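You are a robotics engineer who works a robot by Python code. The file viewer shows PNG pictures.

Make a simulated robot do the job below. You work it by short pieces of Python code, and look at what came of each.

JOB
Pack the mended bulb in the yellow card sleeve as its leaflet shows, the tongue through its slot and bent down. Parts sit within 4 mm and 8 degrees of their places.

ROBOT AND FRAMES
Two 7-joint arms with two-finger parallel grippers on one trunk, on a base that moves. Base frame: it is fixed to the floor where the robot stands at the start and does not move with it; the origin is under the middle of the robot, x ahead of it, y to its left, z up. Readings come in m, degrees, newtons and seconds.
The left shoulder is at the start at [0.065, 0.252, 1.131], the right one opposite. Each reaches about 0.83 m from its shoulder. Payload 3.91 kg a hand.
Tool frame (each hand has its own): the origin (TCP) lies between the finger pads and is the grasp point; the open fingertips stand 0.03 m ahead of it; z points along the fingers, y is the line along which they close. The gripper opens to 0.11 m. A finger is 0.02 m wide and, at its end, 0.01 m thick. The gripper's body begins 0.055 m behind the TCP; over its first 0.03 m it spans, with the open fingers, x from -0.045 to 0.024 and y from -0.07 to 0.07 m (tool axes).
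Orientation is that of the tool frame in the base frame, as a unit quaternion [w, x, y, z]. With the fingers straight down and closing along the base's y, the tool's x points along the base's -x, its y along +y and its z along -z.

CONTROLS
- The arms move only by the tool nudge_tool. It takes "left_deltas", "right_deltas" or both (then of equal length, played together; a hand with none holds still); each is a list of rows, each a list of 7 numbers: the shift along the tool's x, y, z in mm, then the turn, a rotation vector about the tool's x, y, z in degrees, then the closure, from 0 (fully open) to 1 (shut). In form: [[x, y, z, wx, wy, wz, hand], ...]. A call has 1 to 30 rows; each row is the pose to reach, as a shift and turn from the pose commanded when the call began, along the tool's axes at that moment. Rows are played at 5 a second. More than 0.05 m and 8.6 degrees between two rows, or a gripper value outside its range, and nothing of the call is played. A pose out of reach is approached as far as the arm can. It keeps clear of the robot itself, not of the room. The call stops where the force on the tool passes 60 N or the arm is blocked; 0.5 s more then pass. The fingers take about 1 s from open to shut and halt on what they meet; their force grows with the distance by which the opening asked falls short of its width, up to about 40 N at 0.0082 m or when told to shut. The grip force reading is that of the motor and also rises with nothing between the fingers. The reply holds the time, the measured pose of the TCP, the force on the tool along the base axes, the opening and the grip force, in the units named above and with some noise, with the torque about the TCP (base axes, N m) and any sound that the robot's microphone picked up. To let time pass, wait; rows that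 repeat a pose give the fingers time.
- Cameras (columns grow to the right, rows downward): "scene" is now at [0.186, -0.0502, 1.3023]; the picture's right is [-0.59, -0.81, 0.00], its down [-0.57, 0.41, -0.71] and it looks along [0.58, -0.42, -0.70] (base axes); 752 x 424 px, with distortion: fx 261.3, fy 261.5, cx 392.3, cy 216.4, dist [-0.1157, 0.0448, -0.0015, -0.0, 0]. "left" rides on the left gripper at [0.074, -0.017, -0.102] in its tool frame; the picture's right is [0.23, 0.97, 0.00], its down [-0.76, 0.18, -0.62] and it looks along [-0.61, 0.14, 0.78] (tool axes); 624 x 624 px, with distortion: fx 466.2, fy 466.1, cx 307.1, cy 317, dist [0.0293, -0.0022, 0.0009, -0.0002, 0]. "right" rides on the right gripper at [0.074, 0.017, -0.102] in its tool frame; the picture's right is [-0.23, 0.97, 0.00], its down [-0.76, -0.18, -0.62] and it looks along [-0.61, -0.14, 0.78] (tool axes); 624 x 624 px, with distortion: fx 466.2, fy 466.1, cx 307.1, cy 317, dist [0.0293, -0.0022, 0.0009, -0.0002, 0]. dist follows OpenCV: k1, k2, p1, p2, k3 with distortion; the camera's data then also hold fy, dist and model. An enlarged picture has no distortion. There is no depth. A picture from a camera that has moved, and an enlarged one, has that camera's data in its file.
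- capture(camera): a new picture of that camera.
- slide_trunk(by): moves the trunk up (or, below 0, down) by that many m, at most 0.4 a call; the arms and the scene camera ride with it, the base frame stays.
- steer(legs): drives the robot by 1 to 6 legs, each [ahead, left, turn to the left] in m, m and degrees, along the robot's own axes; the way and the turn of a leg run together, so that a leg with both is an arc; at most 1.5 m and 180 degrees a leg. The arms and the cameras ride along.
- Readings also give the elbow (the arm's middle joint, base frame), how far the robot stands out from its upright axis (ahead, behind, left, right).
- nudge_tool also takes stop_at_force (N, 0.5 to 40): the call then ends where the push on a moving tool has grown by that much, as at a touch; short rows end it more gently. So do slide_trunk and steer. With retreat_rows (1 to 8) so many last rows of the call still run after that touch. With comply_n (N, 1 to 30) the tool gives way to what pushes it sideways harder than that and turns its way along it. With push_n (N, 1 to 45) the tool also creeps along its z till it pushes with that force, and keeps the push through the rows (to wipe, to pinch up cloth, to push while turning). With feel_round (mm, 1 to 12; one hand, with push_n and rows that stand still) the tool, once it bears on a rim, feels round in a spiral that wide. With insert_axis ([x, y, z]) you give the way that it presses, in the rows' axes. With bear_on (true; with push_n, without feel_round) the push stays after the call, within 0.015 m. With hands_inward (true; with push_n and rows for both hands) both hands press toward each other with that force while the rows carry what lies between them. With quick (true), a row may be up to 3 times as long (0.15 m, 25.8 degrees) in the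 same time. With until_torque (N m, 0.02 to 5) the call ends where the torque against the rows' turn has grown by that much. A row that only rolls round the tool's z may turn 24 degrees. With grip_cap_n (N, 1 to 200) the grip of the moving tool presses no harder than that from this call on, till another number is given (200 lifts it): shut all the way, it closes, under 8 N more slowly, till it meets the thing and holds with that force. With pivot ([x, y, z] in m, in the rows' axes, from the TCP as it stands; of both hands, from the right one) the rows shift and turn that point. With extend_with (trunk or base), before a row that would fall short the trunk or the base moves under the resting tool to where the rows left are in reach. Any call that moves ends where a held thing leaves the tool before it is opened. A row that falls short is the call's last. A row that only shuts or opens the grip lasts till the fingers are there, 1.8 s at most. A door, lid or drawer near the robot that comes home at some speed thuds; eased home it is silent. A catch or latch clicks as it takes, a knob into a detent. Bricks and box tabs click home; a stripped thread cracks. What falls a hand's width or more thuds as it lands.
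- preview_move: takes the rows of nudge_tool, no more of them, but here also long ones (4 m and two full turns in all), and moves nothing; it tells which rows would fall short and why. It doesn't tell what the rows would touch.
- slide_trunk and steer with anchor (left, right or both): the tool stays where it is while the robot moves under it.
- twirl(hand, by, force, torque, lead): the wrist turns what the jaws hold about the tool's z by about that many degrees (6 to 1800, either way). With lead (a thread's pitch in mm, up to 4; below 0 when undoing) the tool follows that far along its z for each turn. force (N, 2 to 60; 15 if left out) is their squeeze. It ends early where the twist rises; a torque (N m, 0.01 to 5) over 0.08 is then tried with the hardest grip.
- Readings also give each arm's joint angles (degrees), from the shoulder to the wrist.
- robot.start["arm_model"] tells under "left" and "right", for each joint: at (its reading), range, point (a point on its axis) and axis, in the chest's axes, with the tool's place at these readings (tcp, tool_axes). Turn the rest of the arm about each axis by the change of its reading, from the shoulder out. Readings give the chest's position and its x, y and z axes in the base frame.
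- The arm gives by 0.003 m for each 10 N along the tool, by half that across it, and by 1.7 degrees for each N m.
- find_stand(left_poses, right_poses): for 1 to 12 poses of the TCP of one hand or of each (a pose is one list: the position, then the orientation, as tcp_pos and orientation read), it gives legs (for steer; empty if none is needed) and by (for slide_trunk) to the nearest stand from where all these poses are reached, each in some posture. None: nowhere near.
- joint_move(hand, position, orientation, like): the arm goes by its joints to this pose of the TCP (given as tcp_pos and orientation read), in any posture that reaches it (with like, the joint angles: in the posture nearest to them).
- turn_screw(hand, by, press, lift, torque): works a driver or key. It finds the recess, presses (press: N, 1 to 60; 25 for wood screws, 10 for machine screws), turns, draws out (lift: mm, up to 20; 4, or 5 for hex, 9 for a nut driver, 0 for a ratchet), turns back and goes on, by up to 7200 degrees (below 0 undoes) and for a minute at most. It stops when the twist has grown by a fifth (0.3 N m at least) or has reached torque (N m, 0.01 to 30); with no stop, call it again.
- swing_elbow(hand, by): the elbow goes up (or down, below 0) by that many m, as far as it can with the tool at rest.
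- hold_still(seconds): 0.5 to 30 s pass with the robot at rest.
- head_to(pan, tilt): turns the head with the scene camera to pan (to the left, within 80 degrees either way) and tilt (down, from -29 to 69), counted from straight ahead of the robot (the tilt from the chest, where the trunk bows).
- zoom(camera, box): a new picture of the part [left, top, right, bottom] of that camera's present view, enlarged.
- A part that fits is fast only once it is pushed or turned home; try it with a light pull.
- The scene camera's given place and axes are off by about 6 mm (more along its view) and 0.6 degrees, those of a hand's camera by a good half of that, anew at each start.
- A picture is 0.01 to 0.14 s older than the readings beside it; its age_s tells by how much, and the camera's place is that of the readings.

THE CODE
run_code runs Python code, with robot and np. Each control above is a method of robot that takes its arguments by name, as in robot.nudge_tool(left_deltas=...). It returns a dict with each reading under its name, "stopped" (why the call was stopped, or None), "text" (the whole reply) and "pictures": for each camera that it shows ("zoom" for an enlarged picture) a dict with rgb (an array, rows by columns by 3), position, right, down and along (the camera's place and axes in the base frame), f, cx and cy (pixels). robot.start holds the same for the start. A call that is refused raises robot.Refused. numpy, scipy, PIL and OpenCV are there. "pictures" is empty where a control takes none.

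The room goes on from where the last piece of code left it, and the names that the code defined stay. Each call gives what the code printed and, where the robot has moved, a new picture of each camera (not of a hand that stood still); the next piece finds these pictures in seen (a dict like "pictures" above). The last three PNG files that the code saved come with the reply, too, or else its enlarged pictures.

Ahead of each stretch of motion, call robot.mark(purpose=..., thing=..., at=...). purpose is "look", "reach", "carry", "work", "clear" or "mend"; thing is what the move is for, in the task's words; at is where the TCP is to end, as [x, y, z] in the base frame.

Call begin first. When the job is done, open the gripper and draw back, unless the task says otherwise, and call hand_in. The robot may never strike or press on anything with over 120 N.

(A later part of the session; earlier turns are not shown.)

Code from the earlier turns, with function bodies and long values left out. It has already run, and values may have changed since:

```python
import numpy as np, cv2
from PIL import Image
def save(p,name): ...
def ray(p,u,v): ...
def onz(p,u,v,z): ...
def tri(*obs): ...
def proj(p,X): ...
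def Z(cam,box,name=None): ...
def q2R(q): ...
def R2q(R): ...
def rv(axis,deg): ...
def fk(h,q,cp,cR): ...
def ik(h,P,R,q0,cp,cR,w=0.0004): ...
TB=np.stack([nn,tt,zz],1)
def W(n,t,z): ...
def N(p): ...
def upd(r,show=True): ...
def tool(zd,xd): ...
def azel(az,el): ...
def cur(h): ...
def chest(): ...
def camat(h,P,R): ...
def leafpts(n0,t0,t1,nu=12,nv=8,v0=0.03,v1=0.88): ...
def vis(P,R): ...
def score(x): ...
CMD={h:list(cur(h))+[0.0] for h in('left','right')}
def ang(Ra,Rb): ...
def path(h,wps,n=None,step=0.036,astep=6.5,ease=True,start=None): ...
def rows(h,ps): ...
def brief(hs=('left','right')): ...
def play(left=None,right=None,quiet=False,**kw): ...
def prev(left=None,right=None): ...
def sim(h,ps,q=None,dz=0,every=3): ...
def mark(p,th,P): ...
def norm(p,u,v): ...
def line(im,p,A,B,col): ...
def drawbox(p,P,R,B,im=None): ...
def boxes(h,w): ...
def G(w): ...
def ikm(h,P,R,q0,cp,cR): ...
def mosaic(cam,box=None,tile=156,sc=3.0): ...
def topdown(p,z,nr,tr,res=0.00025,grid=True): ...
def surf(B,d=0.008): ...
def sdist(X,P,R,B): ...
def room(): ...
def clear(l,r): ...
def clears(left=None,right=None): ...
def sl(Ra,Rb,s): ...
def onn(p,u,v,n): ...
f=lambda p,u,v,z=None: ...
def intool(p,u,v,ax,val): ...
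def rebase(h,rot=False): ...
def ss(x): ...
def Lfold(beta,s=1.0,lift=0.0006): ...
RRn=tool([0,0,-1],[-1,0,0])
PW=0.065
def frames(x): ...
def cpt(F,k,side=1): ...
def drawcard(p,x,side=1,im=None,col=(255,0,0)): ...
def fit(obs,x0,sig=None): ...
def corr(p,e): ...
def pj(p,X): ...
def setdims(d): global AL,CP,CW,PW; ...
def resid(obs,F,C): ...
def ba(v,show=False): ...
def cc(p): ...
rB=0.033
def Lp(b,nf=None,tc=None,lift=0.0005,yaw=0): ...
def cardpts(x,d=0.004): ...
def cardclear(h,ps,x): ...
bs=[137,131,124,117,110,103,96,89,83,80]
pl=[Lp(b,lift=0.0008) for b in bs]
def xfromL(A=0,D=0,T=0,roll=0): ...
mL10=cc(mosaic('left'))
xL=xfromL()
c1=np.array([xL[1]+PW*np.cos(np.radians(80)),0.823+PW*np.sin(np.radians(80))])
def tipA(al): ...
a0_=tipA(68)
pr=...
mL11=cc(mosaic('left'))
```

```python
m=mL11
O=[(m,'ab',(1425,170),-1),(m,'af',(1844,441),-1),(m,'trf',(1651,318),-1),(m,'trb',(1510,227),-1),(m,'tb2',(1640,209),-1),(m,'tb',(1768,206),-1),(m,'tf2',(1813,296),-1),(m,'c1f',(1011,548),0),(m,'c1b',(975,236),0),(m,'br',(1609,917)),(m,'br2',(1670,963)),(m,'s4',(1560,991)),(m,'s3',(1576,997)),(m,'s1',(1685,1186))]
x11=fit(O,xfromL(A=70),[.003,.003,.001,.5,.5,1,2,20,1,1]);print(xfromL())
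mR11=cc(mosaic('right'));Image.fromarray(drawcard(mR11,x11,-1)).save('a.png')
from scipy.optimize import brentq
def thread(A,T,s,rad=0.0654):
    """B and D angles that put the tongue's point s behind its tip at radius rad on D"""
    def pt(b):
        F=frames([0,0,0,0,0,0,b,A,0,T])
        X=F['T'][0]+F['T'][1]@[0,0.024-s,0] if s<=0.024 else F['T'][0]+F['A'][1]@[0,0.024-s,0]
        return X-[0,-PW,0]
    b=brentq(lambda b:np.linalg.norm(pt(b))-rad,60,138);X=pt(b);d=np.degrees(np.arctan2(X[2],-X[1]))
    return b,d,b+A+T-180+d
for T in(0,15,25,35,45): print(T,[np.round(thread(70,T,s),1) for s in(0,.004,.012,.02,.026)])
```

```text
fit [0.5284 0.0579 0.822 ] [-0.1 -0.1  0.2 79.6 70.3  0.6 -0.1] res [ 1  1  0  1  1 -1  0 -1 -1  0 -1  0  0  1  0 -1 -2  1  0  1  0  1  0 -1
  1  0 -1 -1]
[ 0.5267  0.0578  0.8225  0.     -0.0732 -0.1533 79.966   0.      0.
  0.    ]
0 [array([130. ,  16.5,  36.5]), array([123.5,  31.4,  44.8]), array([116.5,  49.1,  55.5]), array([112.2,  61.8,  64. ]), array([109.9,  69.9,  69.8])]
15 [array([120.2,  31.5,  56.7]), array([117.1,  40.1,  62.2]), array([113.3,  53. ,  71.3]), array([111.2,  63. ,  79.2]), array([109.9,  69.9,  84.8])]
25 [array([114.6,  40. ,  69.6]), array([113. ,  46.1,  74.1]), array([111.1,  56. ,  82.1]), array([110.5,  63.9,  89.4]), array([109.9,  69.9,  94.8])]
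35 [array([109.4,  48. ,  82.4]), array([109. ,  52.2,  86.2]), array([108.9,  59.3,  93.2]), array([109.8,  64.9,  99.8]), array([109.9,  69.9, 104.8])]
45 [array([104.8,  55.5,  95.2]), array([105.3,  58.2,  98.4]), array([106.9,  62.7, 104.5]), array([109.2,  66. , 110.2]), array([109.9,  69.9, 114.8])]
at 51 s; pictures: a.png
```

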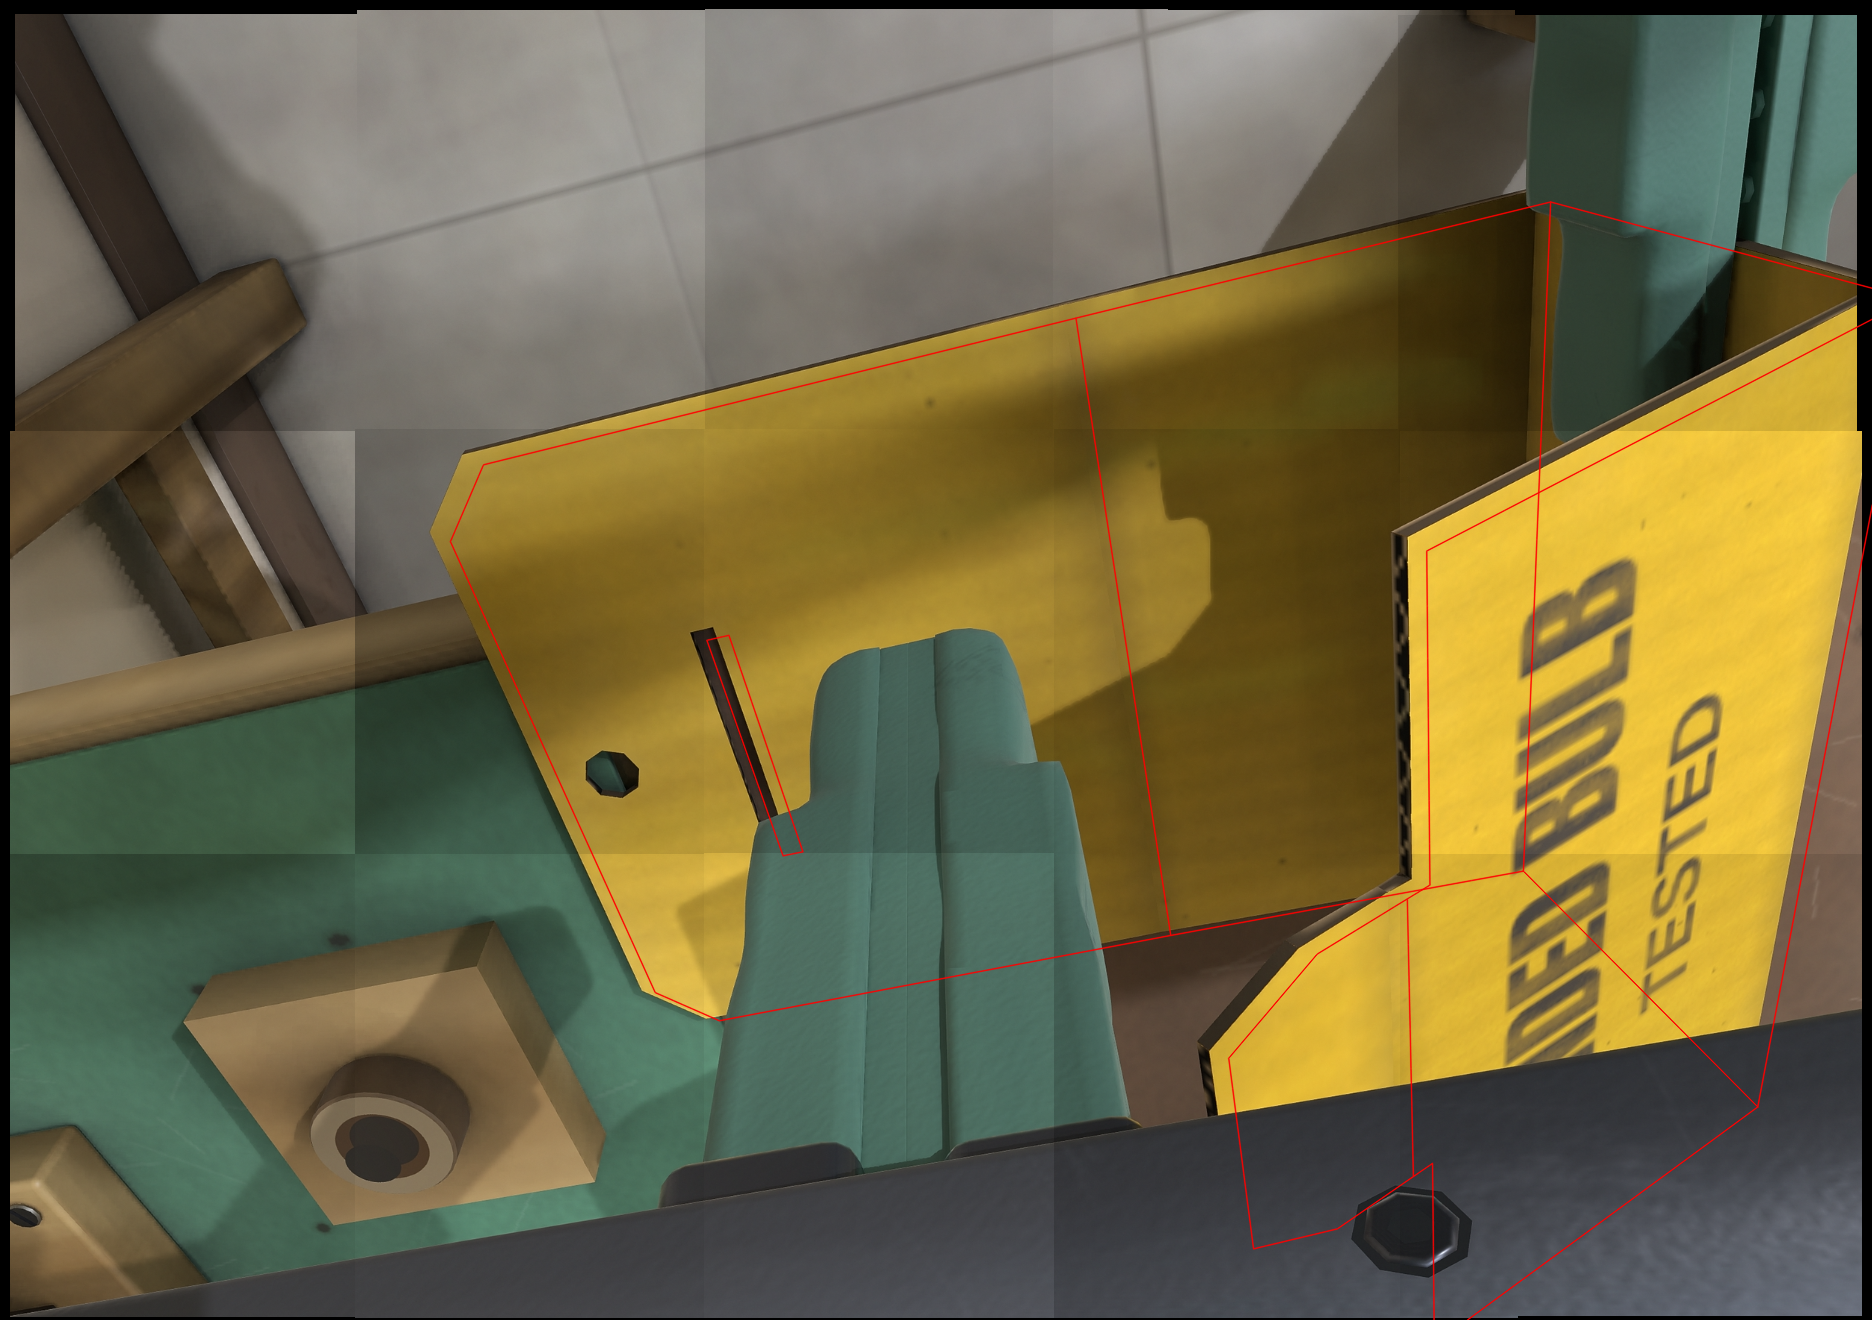

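```python
m=mR11
O=[(m,'fr',(462,454)),(m,'fr2',(430,532)),(m,'br2',(642,991)),(m,'br',(707,1019)),(m,'s1',(690,632)),(m,'s2',(713,627)),(m,'af',(1408,538),-1),(m,'trf',(1412,879),-1),(m,'tf2',(1299,948),-1),(m,'tf',(1209,1051),-1),(m,('c1f','af'),(1856,305),-1),(m,('c2f','c3f'),(1520,193)),(m,('c2f','c2b'),(1532,260)),(m,('c1f','c1b'),(1760,1025),-1),(m,('c1f','c1b'),(1860,490),-1)]
x11R=fit(O,x11,[.004,.004,.003,1,1,2,2,2,1,1])
print(N(cpt(frames(x11R),'tcf',0)),N(cpt(frames(x11),'tcf',0)))
def Rtong(x,T,back=0.0,g=1.0,psi=45):
    x=np.array(x);x[9]=T;o,R=frames(x)['T'];o=TB@o;R=TB@R;b,u=R[:,0],R[:,1]
    c,s=np.cos(np.radians(psi)),np.sin(np.radians(psi))
    z=b*c-u*s;xx=-b*s-u*c;Rt=np.stack([xx,np.cross(z,xx),z],1)
    return (o+b*0.061+u*0.0105-(0.03+back)*z,Rt,g)
CMD['right'][0]=CMD['right'][0]+W(-0.0006,-0.0005,-0.0018)
pr=path('right',[(W(0.538,-0.042,0.946),sl(RRn,Rtong(x11R,0)[1],.5),G(.015)),Rtong(x11R,0,0.036,G(.024))])
pr=pr[:-1]+[Rtong(x11R,0,d,G(.024)) for d in(0.033,0.022,0.011,0.003,0.0,0.0)]
prev(right=pr+[Rtong(x11R,T) for T in(15,30,50)]);clears(right=pr+[Rtong(x11R,T) for T in(15,30,50)]);print([min(cardclear('right',p_,x11R).values()) for p_ in pr]);q=sim('right',pr+[Rtong(x11R,T) for T in(15,30,50)])
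```

```text
fit [0.5258 0.0564 0.8229] [-0.   0.2  0.1 79.9 69.7  0.9  0.1] res [ 0  1 -1  1 -1 -2 -1 -1  1  1  0  1  0  0  1 -2 -1 -1  0  2  0  0  1 -1
  0]
[0.5626 0.0097 0.9211] [0.5647 0.0116 0.9201]
every row is in reach
hand-hand [79, 80, 81, 82, 84, 86, 88, 90, 93, 91, 81, 73, 67, 60, 54, 49, 47, 47, 43, 38, 31]
L-room [23, 23, 23, 23, 23, 23, 23, 23, 23, 23, 23, 23, 23, 23, 23, 23, 23, 23, 23, 23, 23]
R-room [84, 86, 87, 88, 89, 89, 90, 90, 91, 92, 93, 94, 94, 90, 86, 83, 82, 82, 64, 39, 17]
[10, 12, 15, 13, 11, 8, 6, 8, 10, 11, 12, 14, 13, 12, 12, 12, 12, 12]
0 [ 97.  41. -98. 100.  82. -76.  62.] 0.0 0.0 elb [ 0.37 -0.29  1.19] wr [ 0.54 -0.04  1.13]
3 [ 92.  52. -95. 110.  75. -60.  68.] 0.0 0.0 elb [ 0.32 -0.33  1.18] wr [ 0.5  -0.09  1.12]
6 [ 85.  60. -92. 116.  63. -41.  77.] 0.0 0.0 elb [ 0.28 -0.37  1.17] wr [ 0.46 -0.13  1.1 ]
9 [ 70.  65. -82. 119.  40. -24.  95.] 0.0 0.0 elb [ 0.24 -0.38  1.14] wr [ 0.43 -0.15  1.06]
12 [ 44.  62. -59. 118.  16. -16. 111.] 0.0 0.0 elb [ 0.2  -0.37  1.08] wr [ 0.41 -0.15  1.02]
15 [ 48.  57. -62. 113.  17. -16. 109.] 0.0 0.0 elb [ 0.22 -0.36  1.07] wr [ 0.43 -0.14  1.01]
18 [ 38.  53. -53. 106.  18.  -1. 111.] 0.0 0.0 elb [ 0.2  -0.35  1.04] wr [ 0.43 -0.15  0.97]
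20 [ 29.  41. -47.  89.  26.  32. 119.] 0.0 0.0 elb [ 0.19 -0.3   0.98] wr [ 0.43 -0.15  0.87]
at 51 s; pictures: scene
```

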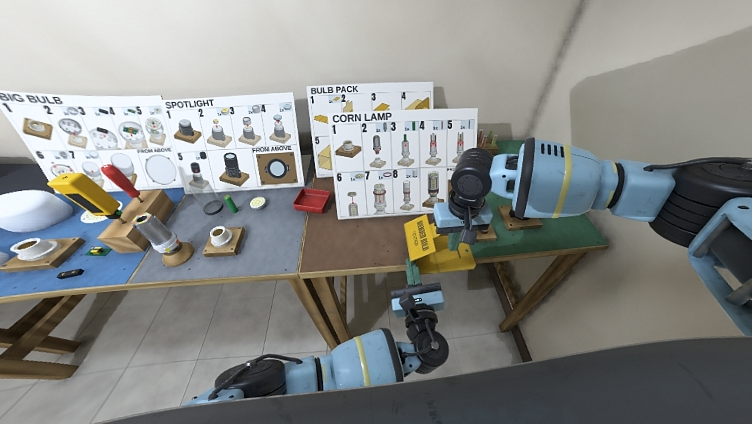

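```python
pr=path('right',[(W(0.534,-0.05,0.945),sl(RRn,Rtong(x11R,0)[1],.5),G(.015)),Rtong(x11R,0,0.04,G(.024))])
pr=pr[:-1]+[Rtong(x11R,0,d,G(.024)) for d in(0.034,0.022,0.011,0.003,0.0)]
print([min(cardclear('right',p_,x11R).values()) for p_ in pr])
mark('reach','tongue of the yellow card sleeve',pr[-1][0])
r=play(right=pr);brief(['left'])
mR12=cc(mosaic('right'));Image.fromarray(drawcard(mR12,x11R,-1)).save('a.png')
```

```text
[11, 15, 19, 20, 19, 16, 15, 15, 15, 16, 16, 17, 14, 12, 12, 12, 12]
t 54.9 stopped: None ["right joints allow a turn about the tool's z of: [150.0, -360.0]"] trunk [-0.485, 0.03]
right P [ 0.5672 -0.0178  0.9375] err [ 1.  -0.2  0.4] 0.2 z [ 0.703  0.612 -0.361] x [-0.711  0.606 -0.356] F [-0.1  0.4 -0.7] M [-0.    0.04  0.  ] w 0.0233 0.0 q [50.2, 56.6, -64.5, 112.5, 13.8, -16.5, 112.9] elb [ 0.234 -0.356  1.072]
left P [0.522  0.0637 0.855 ] err [ 0.2 -0.  -1.3] 0.1 z [ 1.    -0.001 -0.   ] x [0.001 0.173 0.985] F [0.9 0.  0. ] M [-0.05 -0.01  0.02] w 0.0008 40.0 q [45.9, -5.2, -88.9, 68.7, -60.1, -80.0, -66.7] elb [0.264 0.35  0.952]
at 55 s; pictures: scene, right, a.png
```

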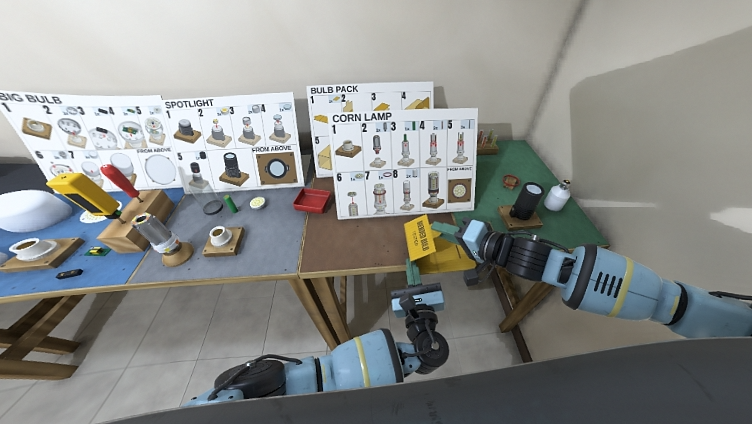

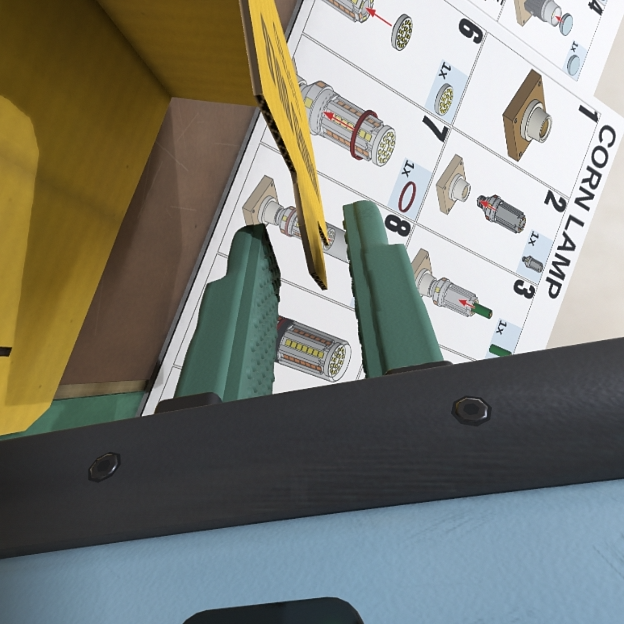

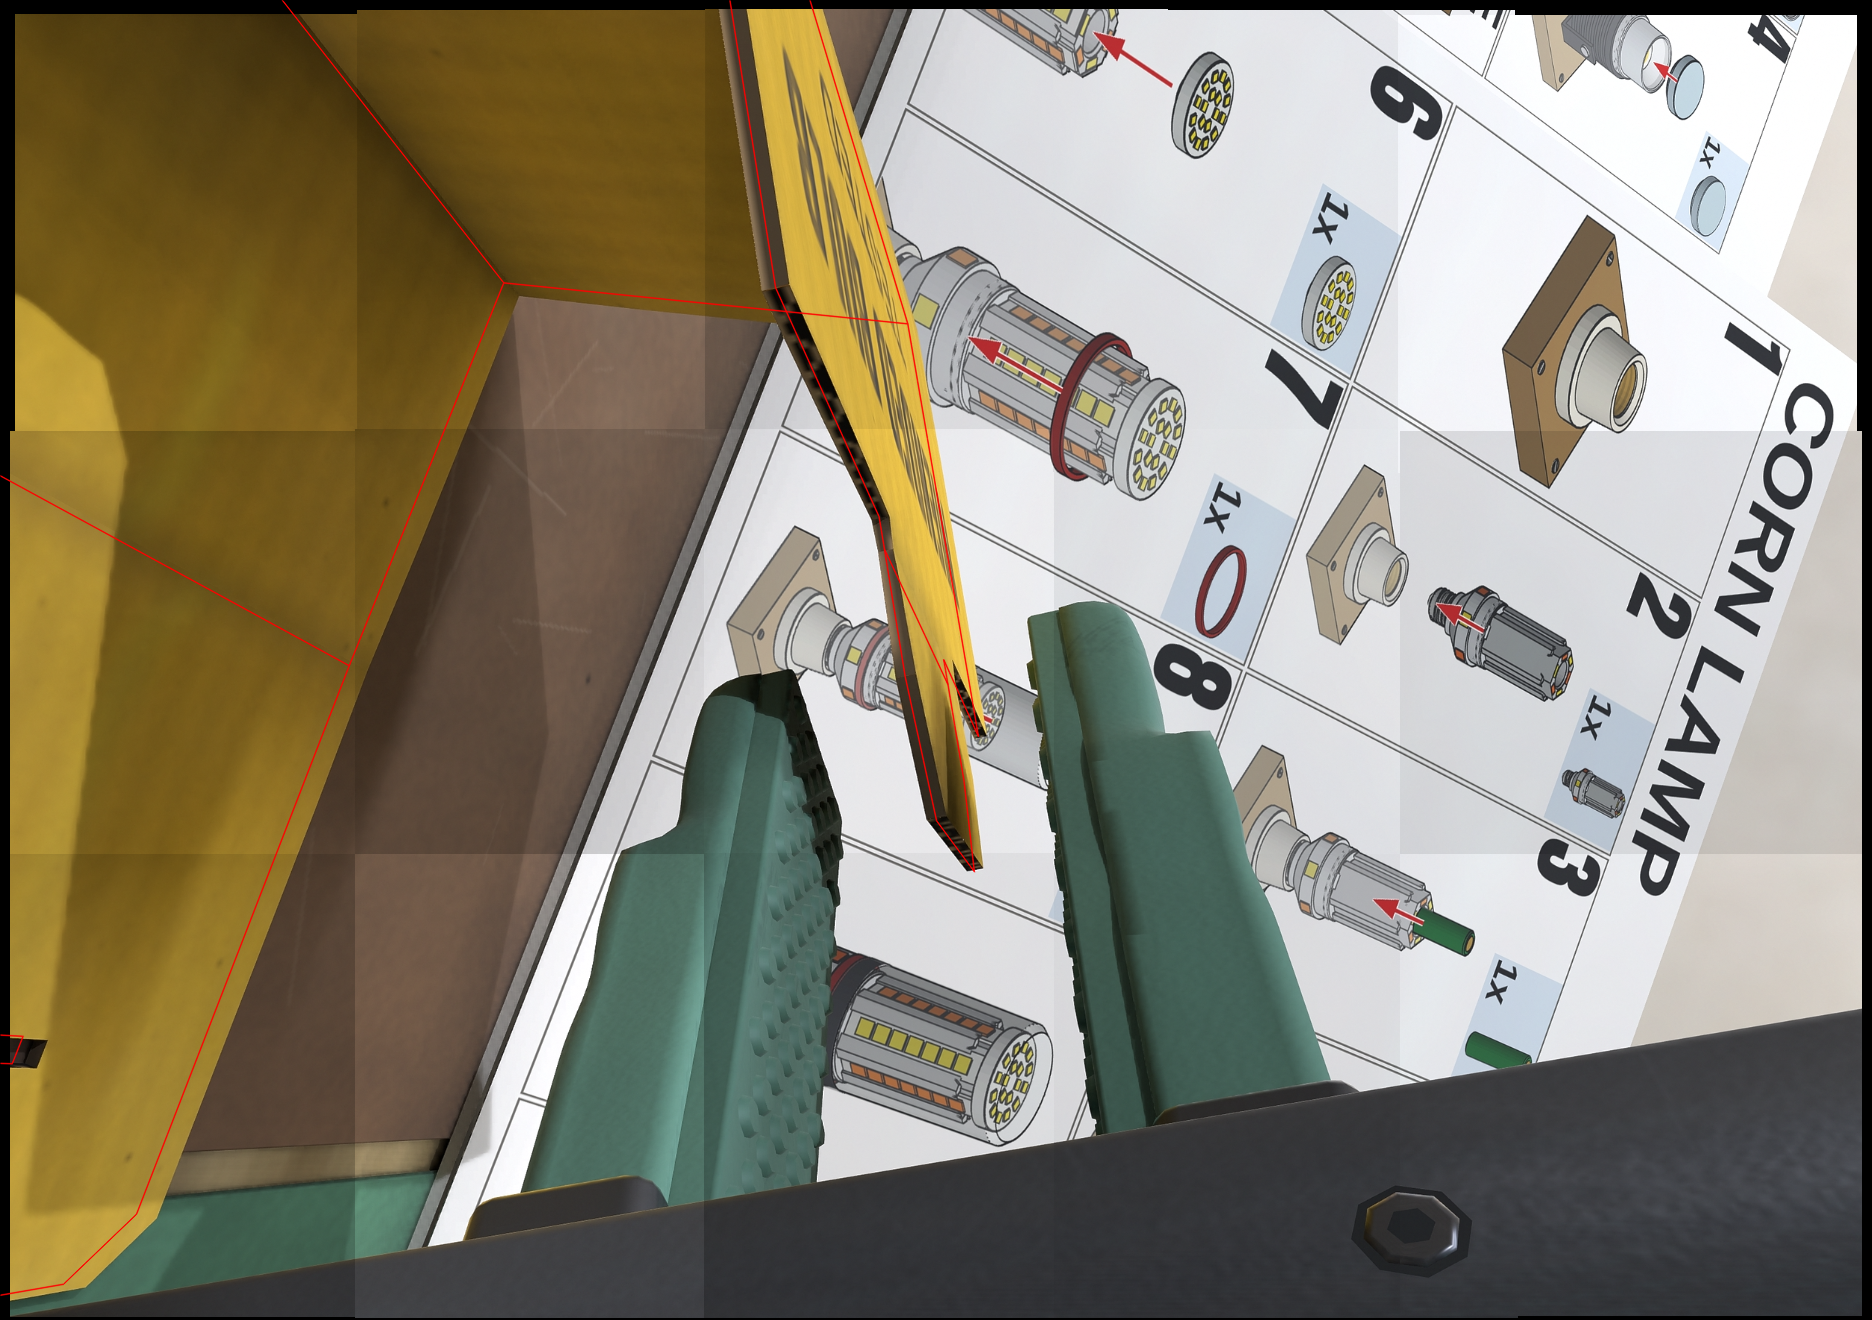

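```python
def ZC_(cam,box):
    p=Z(cam,box);p['cam']=cam;return cc(p)
p=ZC_('left',[440,0,624,184]);Image.fromarray(drawbox(p,*cur('right'),boxes('right',.0233)[:6:3],drawcard(p,x11,-1))).save('a.png')
p=ZC_('scene',[390,200,490,256]);Image.fromarray(drawcard(p,x11,-1)).save('b.png')
s3c=ZC_('scene',[520,172,600,217]);save(s3c,'c.png')
```

```text
at 55 s; pictures: a.png, b.png, c.png
```

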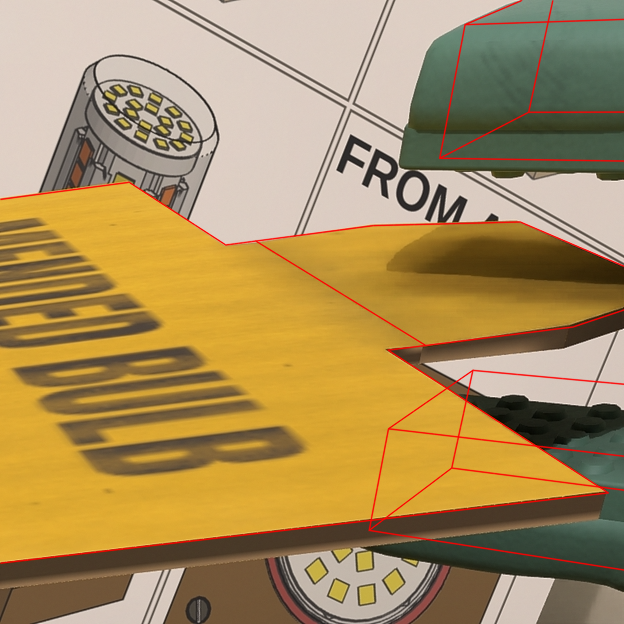

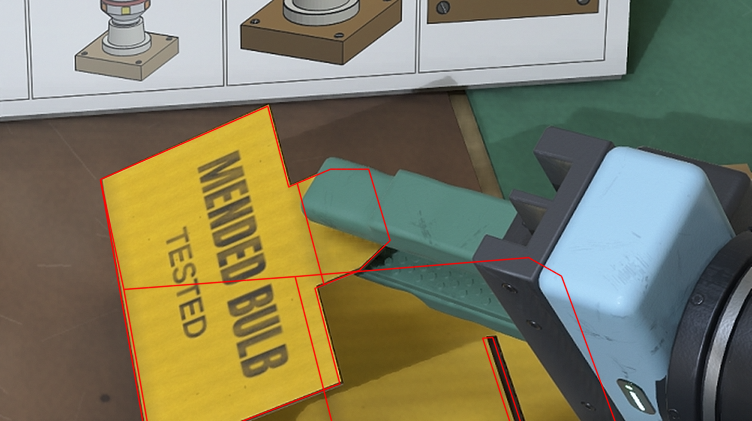

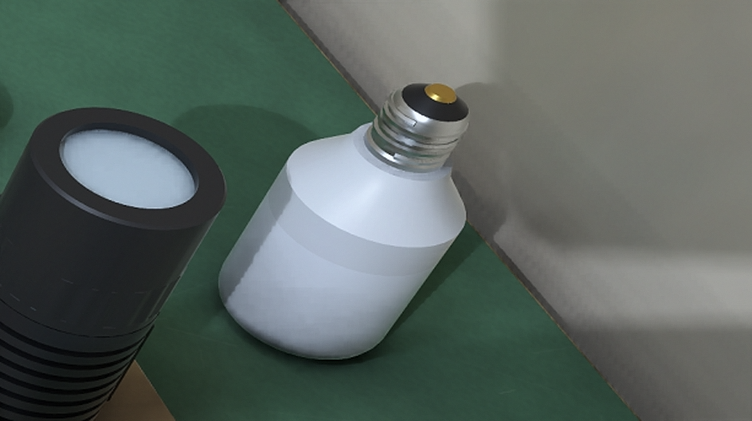

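```python
def Rt2(T,g=1.0,back=0.002): 
    P,R,g=Rtong(x11R,T,back,g);return (P-W(0.0005,0,0),R,g)
mark('work','tongue of the yellow card sleeve',Rt2(50)[0])
r=play(right=[Rt2(0,G(.012)),Rt2(0)],grip_cap_n=8)
pr=[Rt2(T) for T in(3,10,18,26,34,42,48,50)]+[Rt2(46,G(.014)),Rt2(39,G(.024)),Rt2(34,G(.024),0.004)]
r=play(right=pr);brief(['left'])
mR13=cc(mosaic('right'));x=x11R.copy();x[9]=30;Image.fromarray(drawcard(mR13,x,0)[:,300:1500]).save('a.png')
p=ZC_('left',[440,0,624,184]);x=x11.copy();x[9]=30;Image.fromarray(drawcard(p,x,-1)).save('b.png')
```

```text
t 56.4 stopped: None ["right joints allow a turn about the tool's z of: [150.0, -360.0]"] trunk [-0.485, 0.03]
right P [ 0.5647 -0.0181  0.9381] err [0.4 0.8 0.2] 0.2 z [ 0.703  0.612 -0.361] x [-0.711  0.606 -0.356] F [0.9 0.1 0.6] M [ 0.01 -0.02 -0.01] w 0.0012 31.3 q [49.8, 57.1, -64.2, 113.1, 13.7, -16.6, 113.0] elb [ 0.231 -0.359  1.071]
t 59.1 stopped: None ["right joints allow a turn about the tool's z of: [90.0, -360.0]"] trunk [-0.485, 0.03]
right P [ 0.5634 -0.0243  0.9186] err [ 0.6  0.5 -0.3] 0.2 z [0.706 0.708 0.038] x [-0.709  0.704  0.046] F [-0.9 -0.3  0.2] M [-0.    0.04  0.02] w 0.0237 0.0 q [27.8, 45.6, -43.4, 97.8, 12.2, 16.7, 122.7] elb [ 0.18  -0.32   0.999]
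left P [0.5221 0.0637 0.8549] err [ 0.3  0.  -1.4] 0.2 z [ 1.    -0.003  0.001] x [-0.     0.171  0.985] F [-0.5  1.1  0.7] M [ 0.    0.   -0.04] w 0.0008 40.2 q [45.7, -5.4, -88.9, 68.2, -60.1, -79.9, -66.4] elb [0.264 0.35  0.953]
at 59 s; pictures: scene, right, a.png, b.png
```

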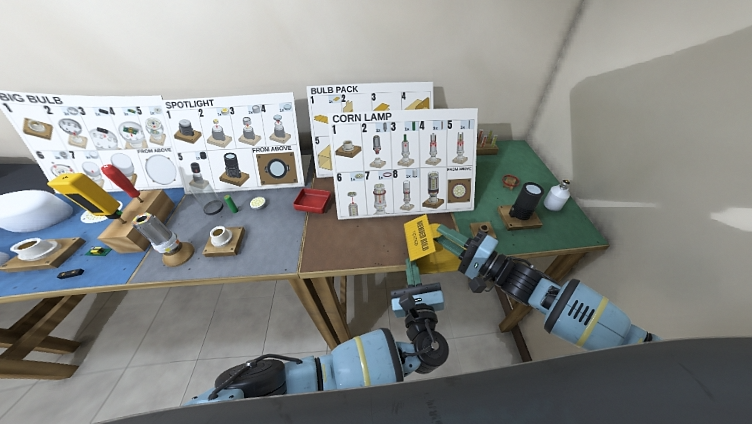

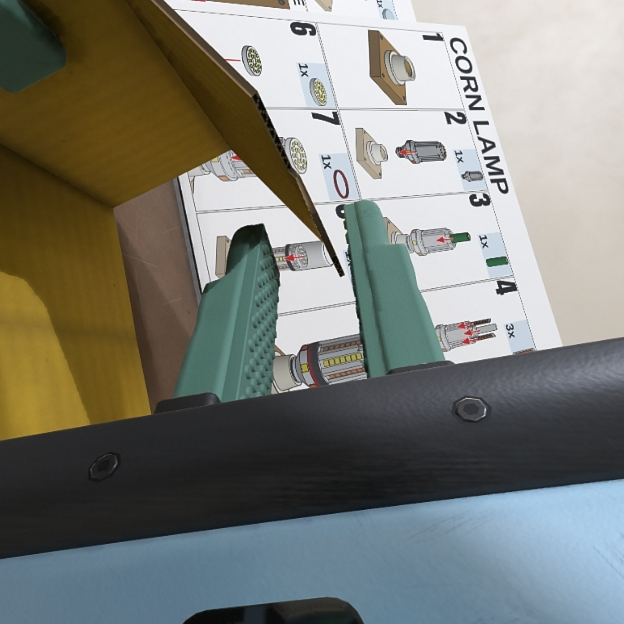

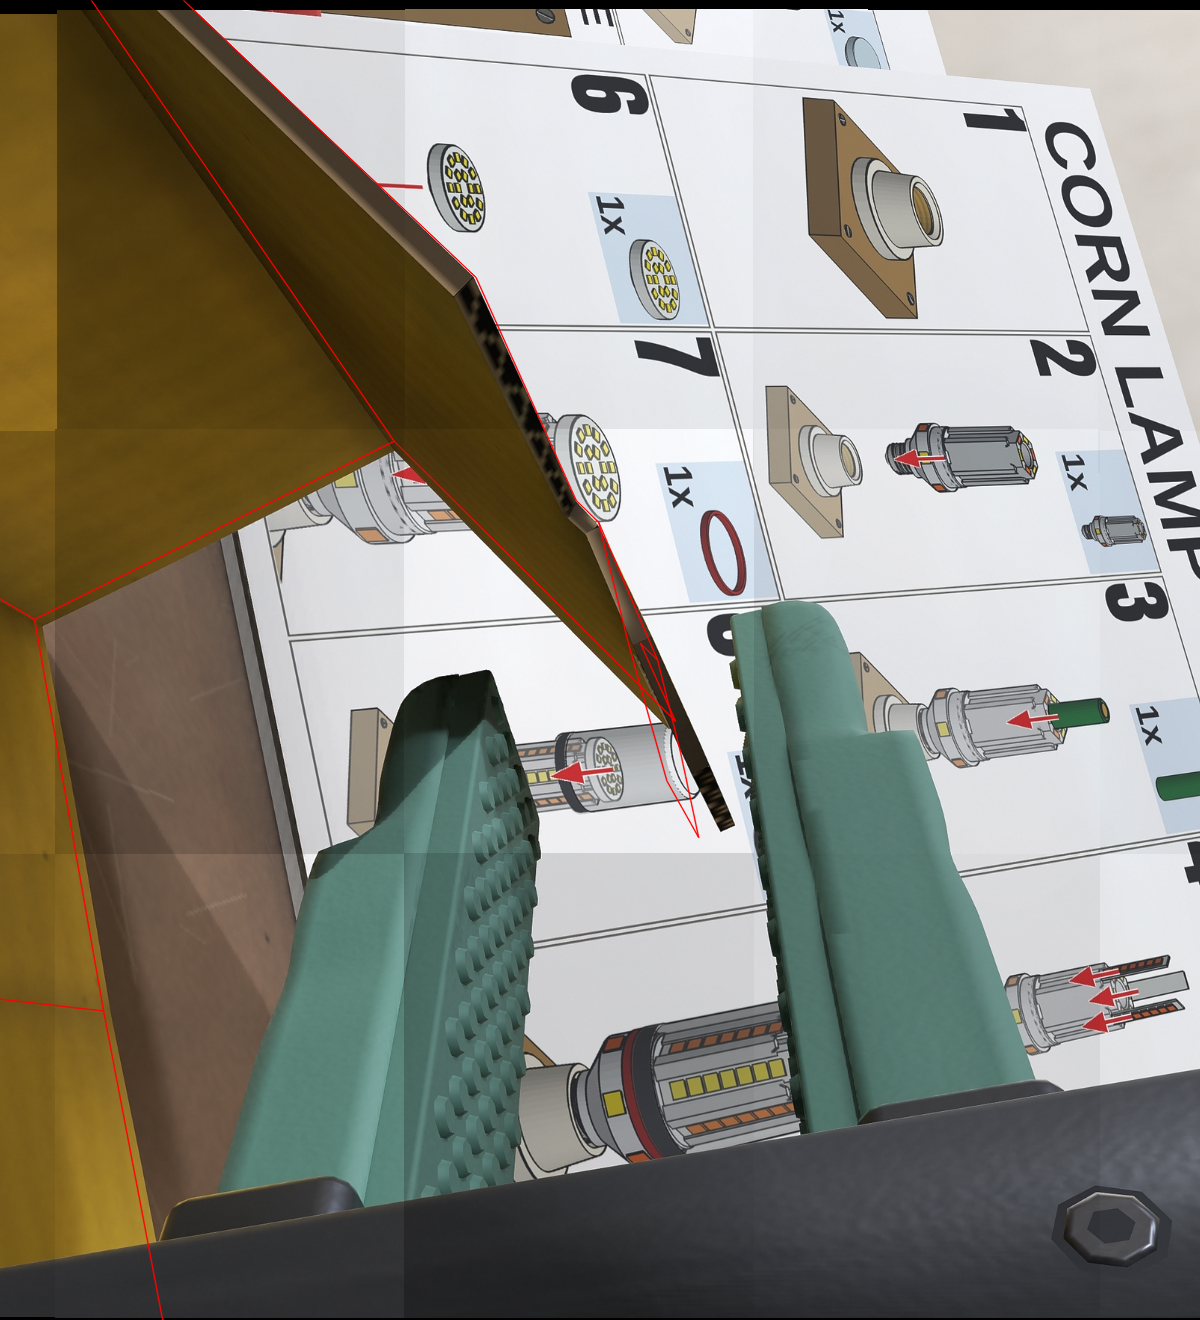

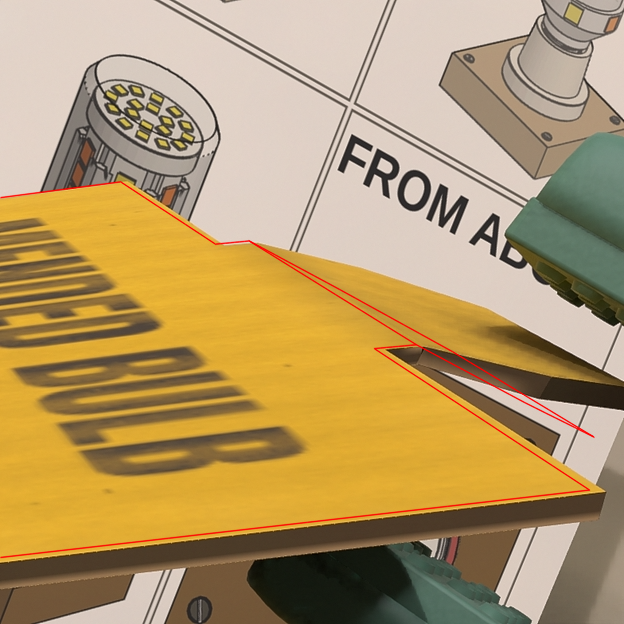

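```python
print([N(onz(mR11,*uv,z_)) for uv,z_ in[((487,660),.8235),((478,640),.8215),((456,594),.797)]])
m=p
x13=fit([(m,'ab',(129,181),-1),(m,'af',(606,491),-1),(m,'trf',(386,349),-1),(m,'trb',(225,244),-1),(m,'tcb',(253,241),-1),(m,'tb2',(362,268),-1),(m,'tb',(478,305),-1),(m,'tf2',(552,376),-1)],x11,[.0005,.0005,.0005,.05,.2,.2,.2,3,.01,40])
def RD_(d,back=0.0,g=1.0,x=None,psi=50,dz=0.0):
    x=np.array(xD if x is None else x);x[8]=d;o,R=frames(x)['D'];o=TB@o;R=TB@R;b,u=R[:,0],-R[:,1]
    c,s=np.cos(np.radians(psi)),np.sin(np.radians(psi))
    z=b*c-u*s;xx=-b*s-u*c;Rt=np.stack([xx,np.cross(z,xx),z],1)
    return (o+b*0.0175+u*0.083-(0.03+back)*z+[0,0,dz],Rt,g)
xD=np.array([0.526,0.0564,0.8229,0,0,0,80,70,0,20])
g=G(.022)
pr=path('right',[Rt2(33,g,0.034),RD_(0,0.04,g,dz=0.04),RD_(0,0.036,g,dz=0.006),RD_(0,0.016,g,dz=0.0)],step=0.02)
pr=pr[:-1]+[RD_(0,0.013,g),RD_(0,0.006,g)]
xx=x11R.copy();xx[9]=20
print([min(cardclear('right',p_,xx).values()) for p_ in pr]);clears(right=pr)
prev(right=pr+[RD_(d) for d in(0,20,40,60,75,90,105,120)])
for d in(20,36,50,70,90,105,120,130): print(d,clear(Lp(117 if d<70 else 180-d),RD_(d)))
```

```text
[array([ 0.5588, -0.1107,  0.8235]), array([ 0.556 , -0.1116,  0.8215]), array([ 0.5563, -0.1225,  0.797 ])]
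fit [0.5283 0.0571 0.8225] [-0.1 -0.1  0.3 79.8 70.3  0.6 19.3] res [-3  0 -1 -1 -1 -1 -2  0  3 -1 -4 -1  8  3 -1  1]
[6, 7, 24, 44, 59, 52, 44, 29, 18, 14, 11, 10, 10]
hand-hand [42, 51, 67, 86, 97, 106, 114, 121, 124, 122, 117, 113, 111]
L-room [23, 23, 23, 23, 23, 23, 23, 23, 23, 23, 23, 23, 23]
R-room [39, 47, 56, 63, 67, 62, 52, 41, 33, 30, 21, 13, 9]
every row is in reach
20 [90 18 23]
36 [79 18 43]
50 [51 18 57]
70 [27 20 72]
90 [29 25 80]
105 [18 22 75]
120 [ 6 17 65]
130 [-1 13 57]
at 59 s; pictures: scene
```

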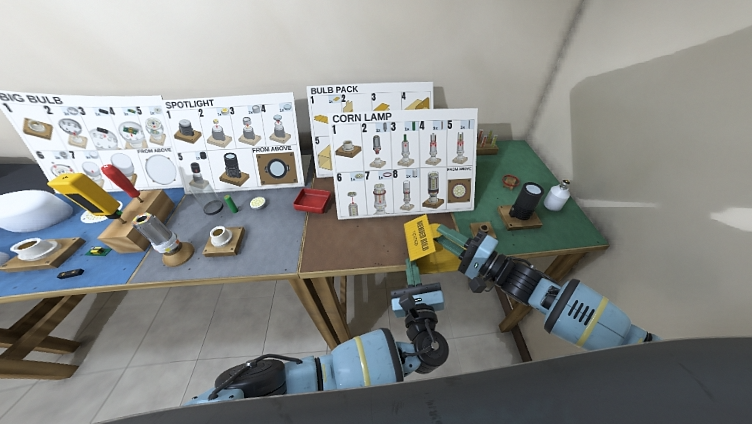

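```python
pr=pr[:-1]+[RD_(0,0.005,g),RD_(0,0.001,g)]
mark('reach','slotted panel of the yellow card sleeve',pr[-1][0])
r=play(right=pr);brief(['left'])
mR14=cc(mosaic('right'));Image.fromarray(drawcard(mR14,xD,0)[:,300:1872]).save('a.png')
```

```text
t 62.2 stopped: None ["right joints allow a turn about the tool's z of: [60.0, -340.0]"] trunk [-0.485, 0.03]
right P [ 0.5227 -0.117   0.8235] err [-0.8 -1.5  0.6] 0.2 z [0.641 0.768 0.002] x [-0.768  0.641  0.001] F [-0.3 -0.2 -0.6] M [-0.04 -0.    0.04] w 0.0237 0.1 q [25.5, 49.5, -48.2, 77.6, 7.1, 42.5, 125.0] elb [ 0.164 -0.334  1.007]
left P [0.522  0.0637 0.855 ] err [ 0.2 -0.  -1.3] 0.2 z [ 1.    -0.003  0.001] x [-0.001  0.174  0.985] F [ 0.4 -0.2  0.2] M [-0.01 -0.01  0.02] w 0.0008 40.1 q [45.7, -5.3, -88.9, 68.3, -60.1, -79.9, -66.5] elb [0.264 0.35  0.953]
at 62 s; pictures: scene, right, a.png
```

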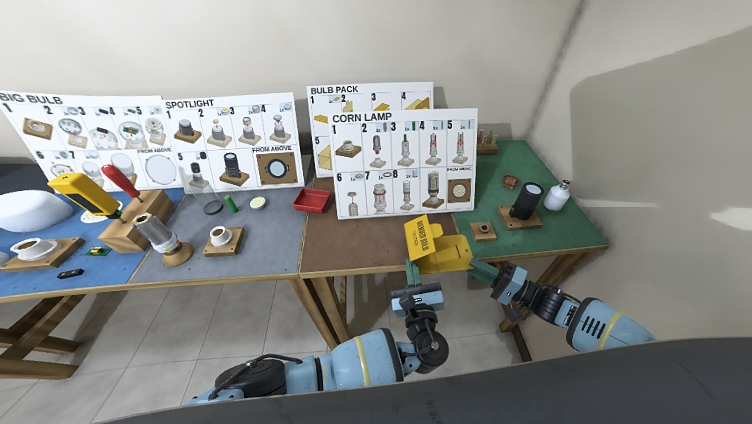

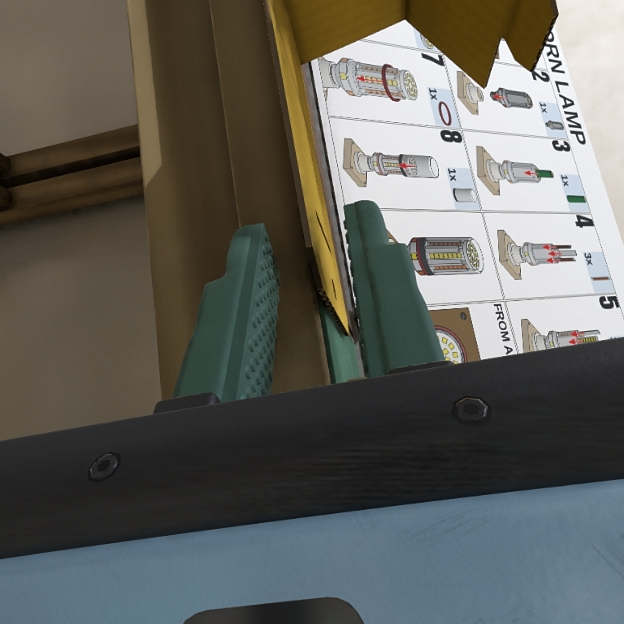

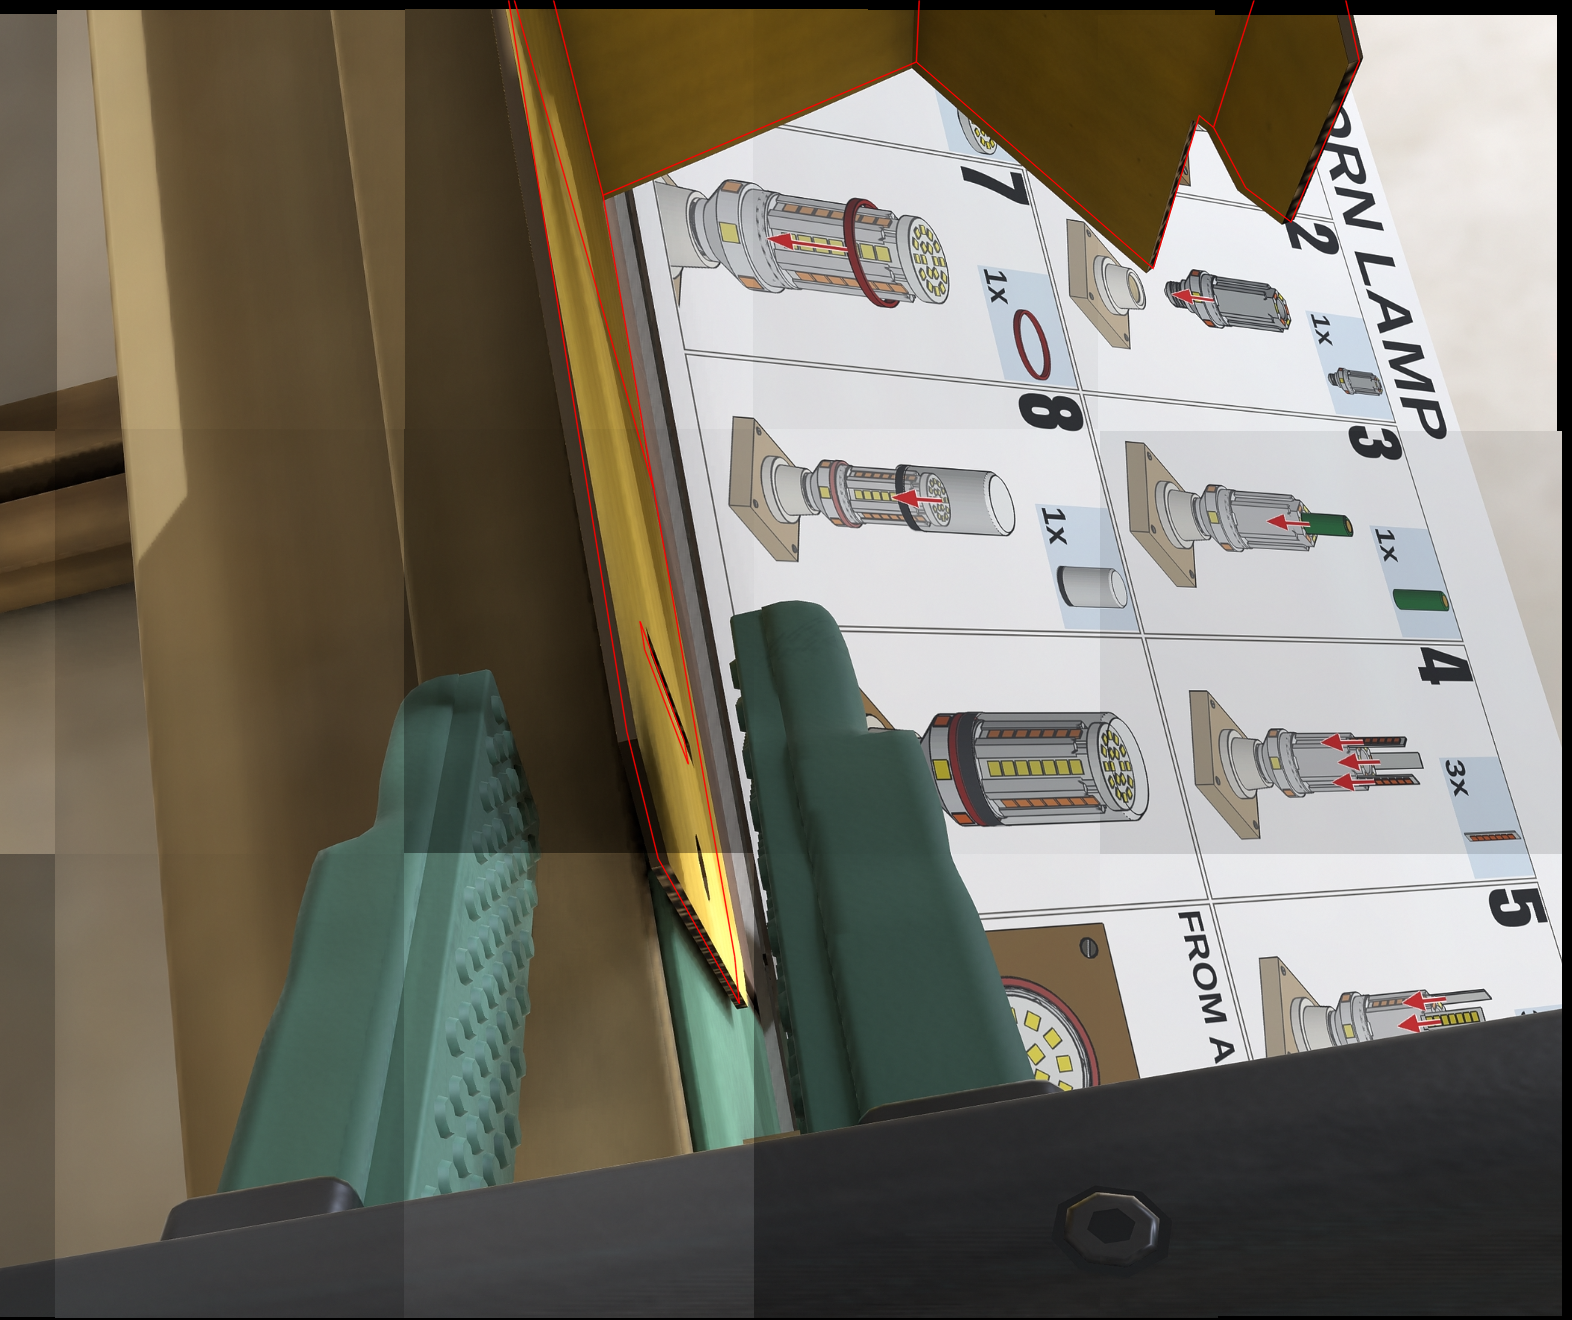

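```python
print([np.round(thread(70.3,19.5,s),1) for s in(0,.004,.012,.02,.026)])
def RDo(d,w=0.0237,gcmd=G(.022),dz=0.0):
    P,R,_=RD_(d,0.001,dz=dz);return (P+R[:,1]*(w/2-0.0008),R,gcmd)
ds=[0,2,6,11,17,22,26,29,30];bs=[83,89,96,103,109,114,116.5,117.3,117.3]
pr=[RDo(d,dz=-0.001*min(1,d/10)) for d in ds];pr[0]=(pr[0][0]-[0,0,.003],pr[0][1],pr[0][2])
pl=[Lp(b,lift=0.0008) for b in bs]
prev(pl,pr)
mark('work','slotted panel of the yellow card sleeve',RDo(90)[0])
r=play(left=pl,right=pr)
x=xfromL(A=70.3,D=30,T=19.5);print(x)
mR15=cc(mosaic('right',[180,0,492,400],tile=104,sc=4.5));Image.fromarray(drawcard(mR15,x+np.r_[-.0007,-.0014,.0004,np.zeros(7)],0)).save('a.png')
mL15=cc(mosaic('left',[416,0,624,208],tile=104,sc=5));Image.fromarray(drawcard(mL15,x+np.r_[.0017,0,-.0003,np.zeros(7)],0)).save('b.png')
s15=ZC_('scene',[400,215,490,280]);save(s15,'c.png')
```

```text
[array([117.1,  36.1,  63. ]), array([114.8,  43.4,  67.9]), array([111.9,  54.7,  76.5]), array([110.6,  63.7,  84.1]), array([109.6,  70.2,  89.6])]
every row is in reach
t 64.4 stopped: None ["left joints allow a turn about the tool's z of: [80.0, -110.0]", "right joints allow a turn about the tool's z of: [110.0, -360.0]"] trunk [-0.485, 0.03]
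left P [0.5205 0.0437 0.8537] err [-1.3  0.8  0.6] 0.1 z [1.    0.    0.002] x [-0.002 -0.458  0.889] F [-0.6  0.9  0. ] M [-0.06  0.02  0.  ] w 0.0008 40.0 q [48.1, -9.6, -93.2, 62.5, -56.5, -81.8, -100.6] elb [0.271 0.323 0.962]
right P [ 0.5234 -0.0953  0.8838] err [-0.2  0.5 -1. ] 0.2 z [ 0.643  0.664 -0.383] x [-0.766  0.558 -0.319] F [ 0.2 -0.3 -0.2] M [-0.01 -0.    0.05] w 0.0238 0.3 q [41.6, 66.5, -64.6, 106.9, -2.8, 3.3, 128.5] elb [ 0.184 -0.389  1.097]
[  0.5253   0.0588   0.8244   0.      -0.1029   0.0078 117.2328  70.3
  30.      19.5   ]
at 64 s; pictures: scene, right, left, a.png, b.png, c.png
```

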